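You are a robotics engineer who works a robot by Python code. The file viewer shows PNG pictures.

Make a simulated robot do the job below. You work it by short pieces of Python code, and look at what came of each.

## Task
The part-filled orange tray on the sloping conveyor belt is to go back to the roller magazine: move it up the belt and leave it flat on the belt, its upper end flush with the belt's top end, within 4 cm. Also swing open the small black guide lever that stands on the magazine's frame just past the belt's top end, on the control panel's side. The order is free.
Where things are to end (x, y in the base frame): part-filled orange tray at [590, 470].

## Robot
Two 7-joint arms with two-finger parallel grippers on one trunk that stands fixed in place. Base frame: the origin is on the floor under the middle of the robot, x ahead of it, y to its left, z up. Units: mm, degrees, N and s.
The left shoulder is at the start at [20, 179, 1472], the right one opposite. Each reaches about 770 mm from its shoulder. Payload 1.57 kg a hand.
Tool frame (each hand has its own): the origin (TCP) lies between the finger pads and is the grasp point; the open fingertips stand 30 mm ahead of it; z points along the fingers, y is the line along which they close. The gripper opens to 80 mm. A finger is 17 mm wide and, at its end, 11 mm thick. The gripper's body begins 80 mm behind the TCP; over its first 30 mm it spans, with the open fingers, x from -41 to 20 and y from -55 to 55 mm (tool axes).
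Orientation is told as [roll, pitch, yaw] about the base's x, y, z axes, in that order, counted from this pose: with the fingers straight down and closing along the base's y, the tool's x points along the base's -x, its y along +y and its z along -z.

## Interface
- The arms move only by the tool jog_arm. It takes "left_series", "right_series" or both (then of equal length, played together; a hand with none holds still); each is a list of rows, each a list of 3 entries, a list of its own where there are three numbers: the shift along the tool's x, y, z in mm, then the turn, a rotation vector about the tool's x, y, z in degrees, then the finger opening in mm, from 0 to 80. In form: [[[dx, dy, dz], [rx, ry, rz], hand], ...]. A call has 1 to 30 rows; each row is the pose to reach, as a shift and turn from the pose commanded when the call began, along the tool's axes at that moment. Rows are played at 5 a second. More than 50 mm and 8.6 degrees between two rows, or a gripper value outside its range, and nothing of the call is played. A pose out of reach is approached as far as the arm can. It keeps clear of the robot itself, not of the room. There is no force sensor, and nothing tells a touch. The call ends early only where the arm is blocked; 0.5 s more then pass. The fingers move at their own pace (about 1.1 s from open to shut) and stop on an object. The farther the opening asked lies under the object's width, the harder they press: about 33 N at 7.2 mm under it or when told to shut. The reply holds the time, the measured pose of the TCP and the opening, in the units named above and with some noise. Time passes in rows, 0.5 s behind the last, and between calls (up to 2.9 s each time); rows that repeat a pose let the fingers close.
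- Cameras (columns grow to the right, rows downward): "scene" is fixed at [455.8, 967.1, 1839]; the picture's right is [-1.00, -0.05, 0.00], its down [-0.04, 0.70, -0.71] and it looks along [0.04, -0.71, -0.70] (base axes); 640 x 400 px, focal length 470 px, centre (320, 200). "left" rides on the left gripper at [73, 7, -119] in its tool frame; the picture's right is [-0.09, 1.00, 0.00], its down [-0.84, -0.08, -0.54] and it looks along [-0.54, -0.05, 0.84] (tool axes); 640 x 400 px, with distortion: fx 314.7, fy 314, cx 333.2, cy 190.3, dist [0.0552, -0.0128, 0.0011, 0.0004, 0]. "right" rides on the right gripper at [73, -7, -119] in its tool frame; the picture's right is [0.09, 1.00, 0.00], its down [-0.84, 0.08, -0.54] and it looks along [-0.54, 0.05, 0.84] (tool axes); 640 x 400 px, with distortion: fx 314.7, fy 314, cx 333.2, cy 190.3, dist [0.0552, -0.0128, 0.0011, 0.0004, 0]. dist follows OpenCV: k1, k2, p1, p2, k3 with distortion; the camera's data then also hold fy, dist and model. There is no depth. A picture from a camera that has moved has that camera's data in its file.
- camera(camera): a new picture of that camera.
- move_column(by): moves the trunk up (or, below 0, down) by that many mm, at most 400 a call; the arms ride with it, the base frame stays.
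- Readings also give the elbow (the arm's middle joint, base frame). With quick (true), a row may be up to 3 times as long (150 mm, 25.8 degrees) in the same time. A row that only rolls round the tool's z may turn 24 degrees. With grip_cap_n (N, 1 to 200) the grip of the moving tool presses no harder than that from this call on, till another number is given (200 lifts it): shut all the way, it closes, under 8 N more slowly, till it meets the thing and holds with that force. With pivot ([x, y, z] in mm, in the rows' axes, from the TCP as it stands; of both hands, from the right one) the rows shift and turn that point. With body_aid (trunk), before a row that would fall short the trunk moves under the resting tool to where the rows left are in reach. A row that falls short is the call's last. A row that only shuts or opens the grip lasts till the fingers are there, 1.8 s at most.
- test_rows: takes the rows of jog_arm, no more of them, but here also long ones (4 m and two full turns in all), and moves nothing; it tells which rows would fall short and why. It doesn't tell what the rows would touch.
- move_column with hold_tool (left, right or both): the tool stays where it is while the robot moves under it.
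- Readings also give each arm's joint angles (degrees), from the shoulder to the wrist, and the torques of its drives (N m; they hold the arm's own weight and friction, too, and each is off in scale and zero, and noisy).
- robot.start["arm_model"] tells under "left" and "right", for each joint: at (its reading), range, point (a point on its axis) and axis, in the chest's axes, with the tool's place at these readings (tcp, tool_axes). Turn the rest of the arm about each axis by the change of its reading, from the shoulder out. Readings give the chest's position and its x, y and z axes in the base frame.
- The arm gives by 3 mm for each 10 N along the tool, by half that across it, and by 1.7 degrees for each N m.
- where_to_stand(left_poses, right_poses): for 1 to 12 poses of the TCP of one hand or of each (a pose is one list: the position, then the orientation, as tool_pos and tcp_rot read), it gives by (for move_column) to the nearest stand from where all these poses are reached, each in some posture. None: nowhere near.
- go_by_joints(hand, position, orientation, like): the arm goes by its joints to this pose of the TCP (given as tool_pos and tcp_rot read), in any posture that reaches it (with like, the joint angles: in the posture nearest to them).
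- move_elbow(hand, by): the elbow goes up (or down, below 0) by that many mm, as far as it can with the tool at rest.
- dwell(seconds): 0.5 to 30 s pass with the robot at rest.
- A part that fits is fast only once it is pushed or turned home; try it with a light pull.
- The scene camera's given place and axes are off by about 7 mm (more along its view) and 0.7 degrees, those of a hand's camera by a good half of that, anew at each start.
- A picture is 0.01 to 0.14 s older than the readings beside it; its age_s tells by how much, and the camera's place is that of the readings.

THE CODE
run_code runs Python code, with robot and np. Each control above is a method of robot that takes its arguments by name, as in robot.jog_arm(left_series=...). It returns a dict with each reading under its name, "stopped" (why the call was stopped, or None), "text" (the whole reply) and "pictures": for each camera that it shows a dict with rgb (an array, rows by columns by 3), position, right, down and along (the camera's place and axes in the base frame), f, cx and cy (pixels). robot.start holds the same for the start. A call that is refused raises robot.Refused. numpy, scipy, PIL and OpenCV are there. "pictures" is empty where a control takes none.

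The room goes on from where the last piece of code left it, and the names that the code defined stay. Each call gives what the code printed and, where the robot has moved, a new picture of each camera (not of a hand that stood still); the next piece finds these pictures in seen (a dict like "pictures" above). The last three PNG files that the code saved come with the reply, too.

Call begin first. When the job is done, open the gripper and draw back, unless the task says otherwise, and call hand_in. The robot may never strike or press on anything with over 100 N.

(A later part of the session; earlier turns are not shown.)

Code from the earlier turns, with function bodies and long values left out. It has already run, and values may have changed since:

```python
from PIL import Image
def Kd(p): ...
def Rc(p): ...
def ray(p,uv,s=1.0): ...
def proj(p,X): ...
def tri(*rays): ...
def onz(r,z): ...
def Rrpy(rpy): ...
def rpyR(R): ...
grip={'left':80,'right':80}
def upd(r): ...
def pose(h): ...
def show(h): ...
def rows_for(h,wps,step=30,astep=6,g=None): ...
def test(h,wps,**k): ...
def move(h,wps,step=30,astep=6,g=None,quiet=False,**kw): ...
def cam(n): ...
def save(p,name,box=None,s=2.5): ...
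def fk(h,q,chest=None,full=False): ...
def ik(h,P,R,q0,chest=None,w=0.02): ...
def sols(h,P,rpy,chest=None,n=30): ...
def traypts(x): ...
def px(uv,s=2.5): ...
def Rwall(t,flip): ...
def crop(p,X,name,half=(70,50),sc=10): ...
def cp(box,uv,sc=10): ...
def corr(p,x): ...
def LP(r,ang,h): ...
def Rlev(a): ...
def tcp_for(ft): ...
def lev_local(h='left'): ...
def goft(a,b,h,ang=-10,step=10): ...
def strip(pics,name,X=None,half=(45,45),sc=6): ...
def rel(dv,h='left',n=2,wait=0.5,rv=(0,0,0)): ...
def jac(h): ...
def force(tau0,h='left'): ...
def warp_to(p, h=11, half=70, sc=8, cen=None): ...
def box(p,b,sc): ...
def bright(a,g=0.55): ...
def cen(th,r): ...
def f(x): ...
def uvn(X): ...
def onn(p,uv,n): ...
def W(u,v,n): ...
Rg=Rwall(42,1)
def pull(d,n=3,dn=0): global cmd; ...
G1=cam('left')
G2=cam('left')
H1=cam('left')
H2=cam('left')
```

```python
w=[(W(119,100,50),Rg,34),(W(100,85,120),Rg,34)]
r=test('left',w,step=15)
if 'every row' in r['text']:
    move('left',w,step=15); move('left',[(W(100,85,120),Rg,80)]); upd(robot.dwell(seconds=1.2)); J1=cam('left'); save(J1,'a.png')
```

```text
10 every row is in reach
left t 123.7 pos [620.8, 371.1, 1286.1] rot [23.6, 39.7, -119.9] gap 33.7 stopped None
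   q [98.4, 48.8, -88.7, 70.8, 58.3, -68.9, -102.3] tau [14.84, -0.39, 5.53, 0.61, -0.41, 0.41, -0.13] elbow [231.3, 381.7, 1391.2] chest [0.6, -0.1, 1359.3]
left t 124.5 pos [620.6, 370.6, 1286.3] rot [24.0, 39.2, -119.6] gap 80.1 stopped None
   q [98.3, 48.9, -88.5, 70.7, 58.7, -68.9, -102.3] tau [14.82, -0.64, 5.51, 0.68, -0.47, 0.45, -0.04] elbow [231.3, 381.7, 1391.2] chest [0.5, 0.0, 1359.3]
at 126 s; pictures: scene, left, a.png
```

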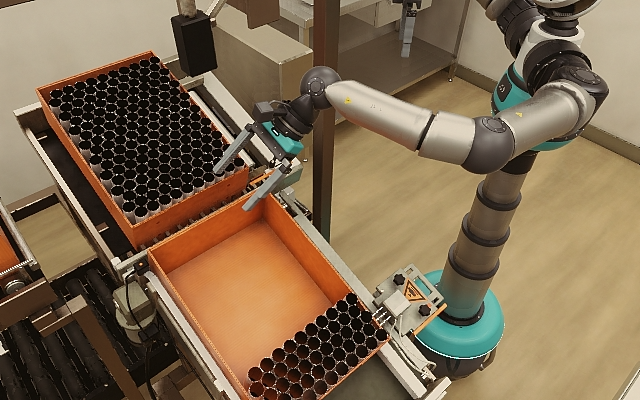

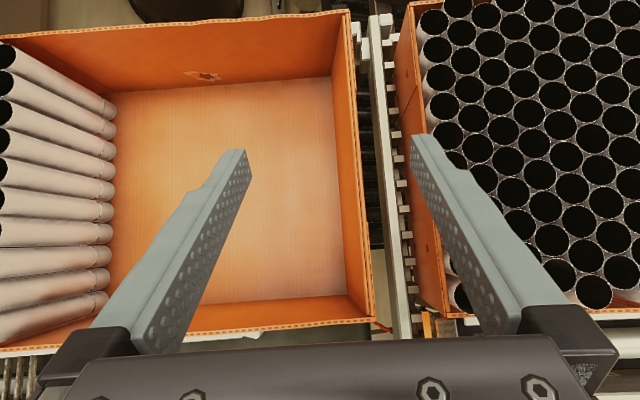

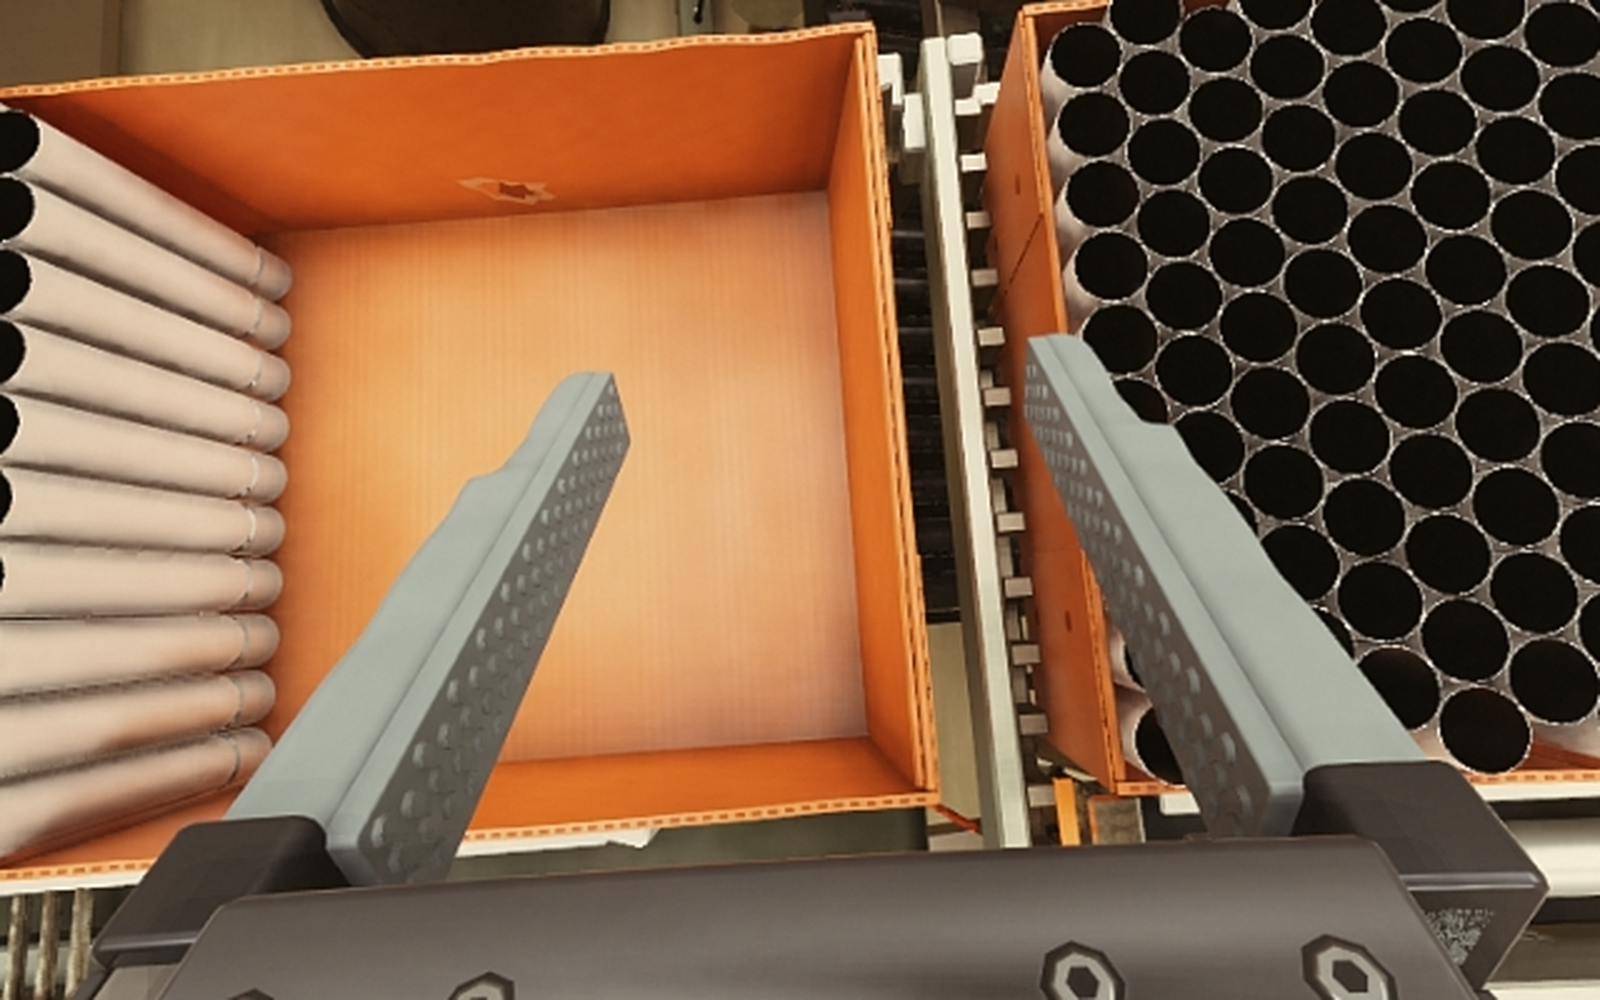

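```python
a=onn(J1,px((938,802)),0); b=onn(J1,px((874,24)),0); print('rim corners',a,b,'belt end',onn(J1,px((927,830)),-125))
print('rims',onn(J1,px((0,92)),0),onn(J1,px((0,876)),0))
mid=(a+b)/2; print('centre at floor',W(mid[0]-196,mid[1],-110),'mid height',W(mid[0]-196,mid[1],-55))
S1=cam('scene')
upd(robot.move_column(by=100,hold_tool='both'))
w=[((540,375,1330),Rg),((400,380,1350),(0,0,-45))]
r=test('left',w,astep=6)
if 'every row' in r['text']: move('left',w,astep=6)
upd(robot.dwell(seconds=15)); J2=cam('left'); S2=cam('scene'); save(J2,'a.png'); save(S2,'b.png')
print('scene change on the tray', np.abs(S1['rgb'][260:400,140:400].astype(int)-S2['rgb'][260:400,140:400]).mean())
```

```text
rim corners [121.7   1.7  -0. ] [122.6 263.2  -0. ] belt end [ 123.1  -40.4 -125. ]
rims [-188.2  264.6   -0. ] [-164.     0.8    0. ]
centre at floor [ 588.6  470.4 1014. ] mid height [ 576.6  482.5 1066.3]
20 every row is in reach
left t 132.0 pos [397.8, 379.5, 1349.9] rot [0.3, -0.1, -45.0] gap 80.1 stopped None
   q [98.6, 69.1, -80.9, 88.8, 92.7, -107.1, -24.6] tau [10.51, -0.95, 5.47, 0.21, 0.07, 0.07, -0.08] elbow [148.0, 441.9, 1479.6] chest [-1.0, 1.5, 1456.2]
scene change on the tray 1.9704029304029305
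at 147 s; pictures: scene, left, a.png, b.png
```

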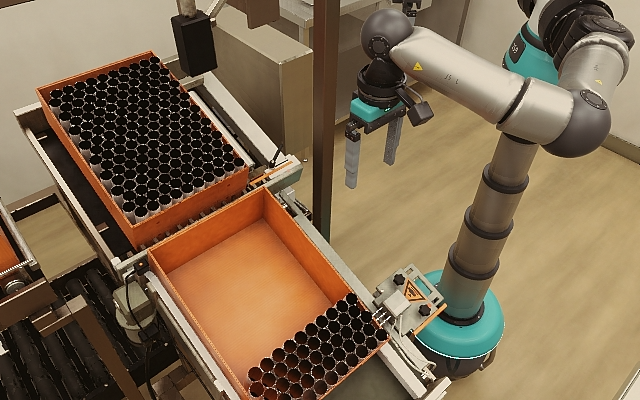

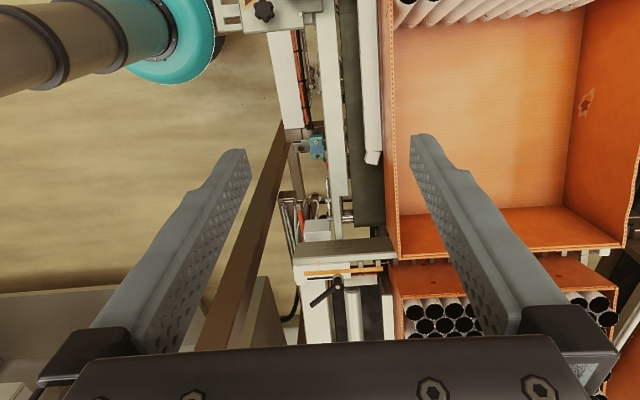

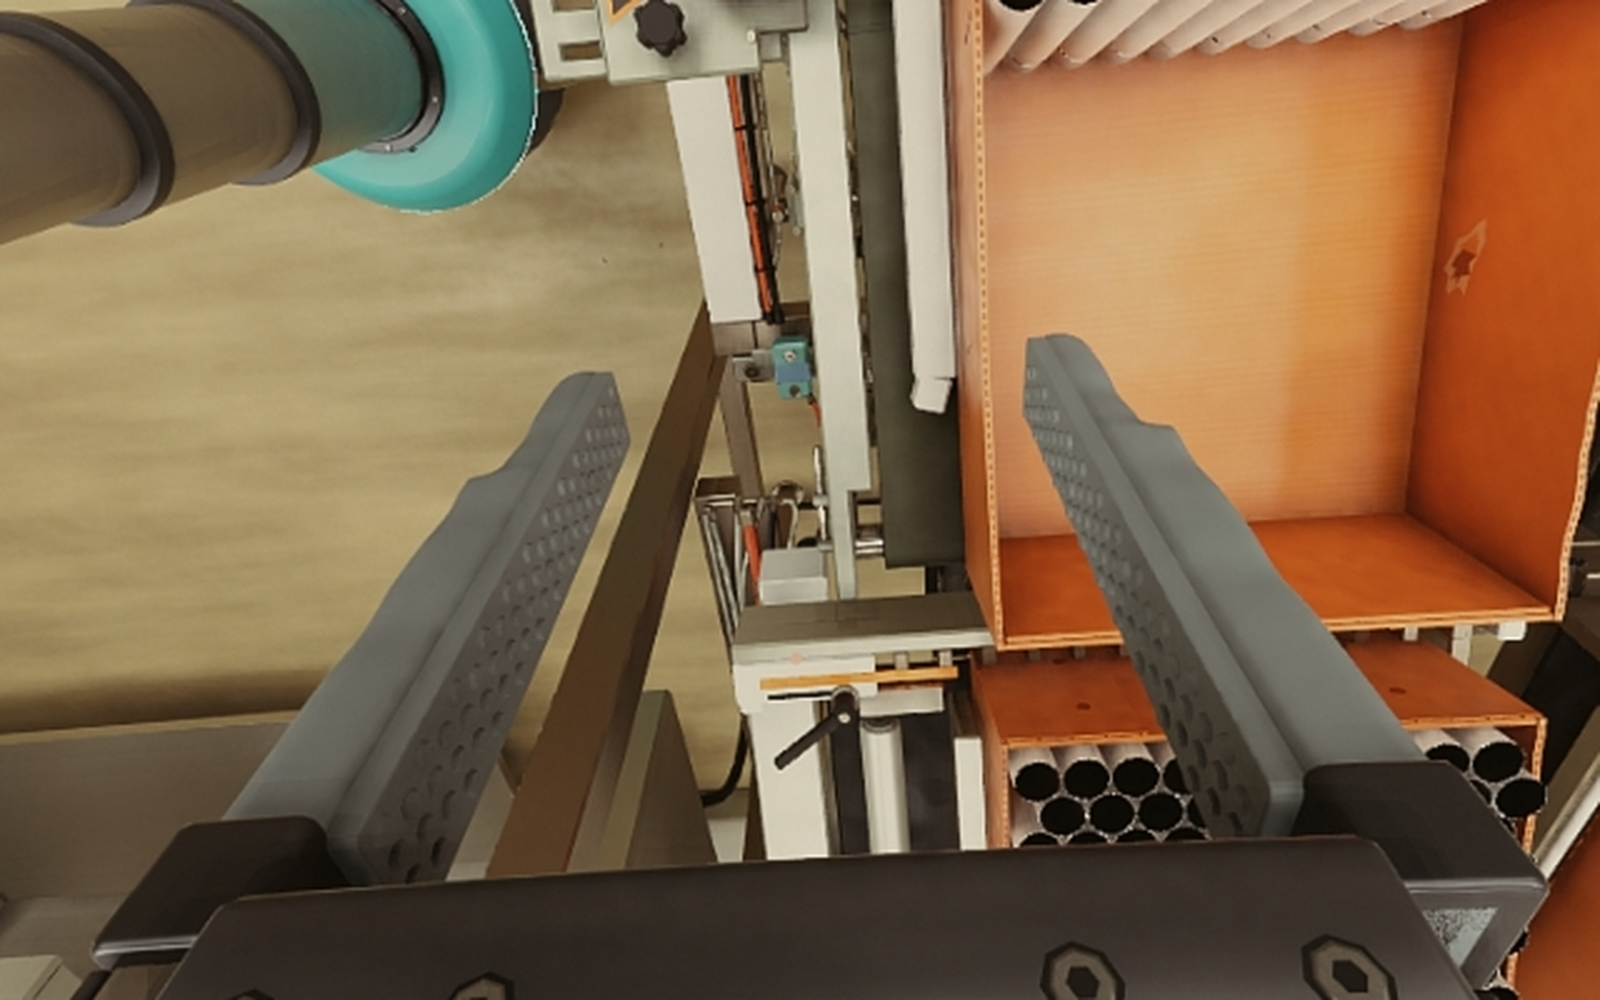

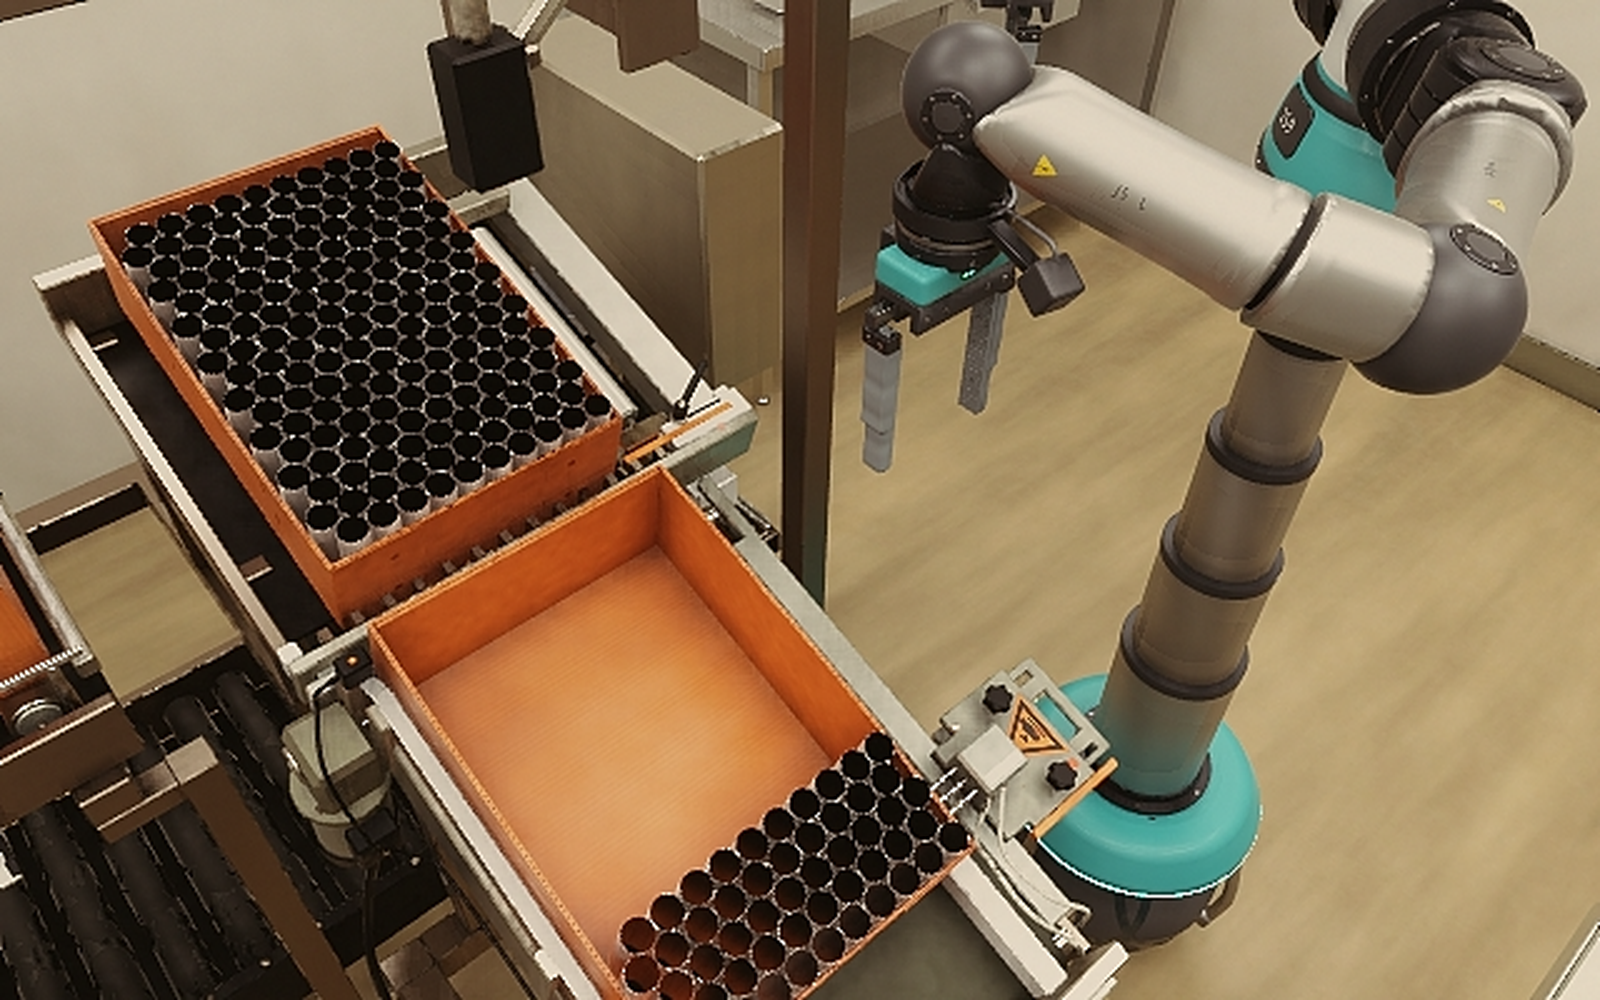

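Request:
hand_in()

```text
Handed in.
```

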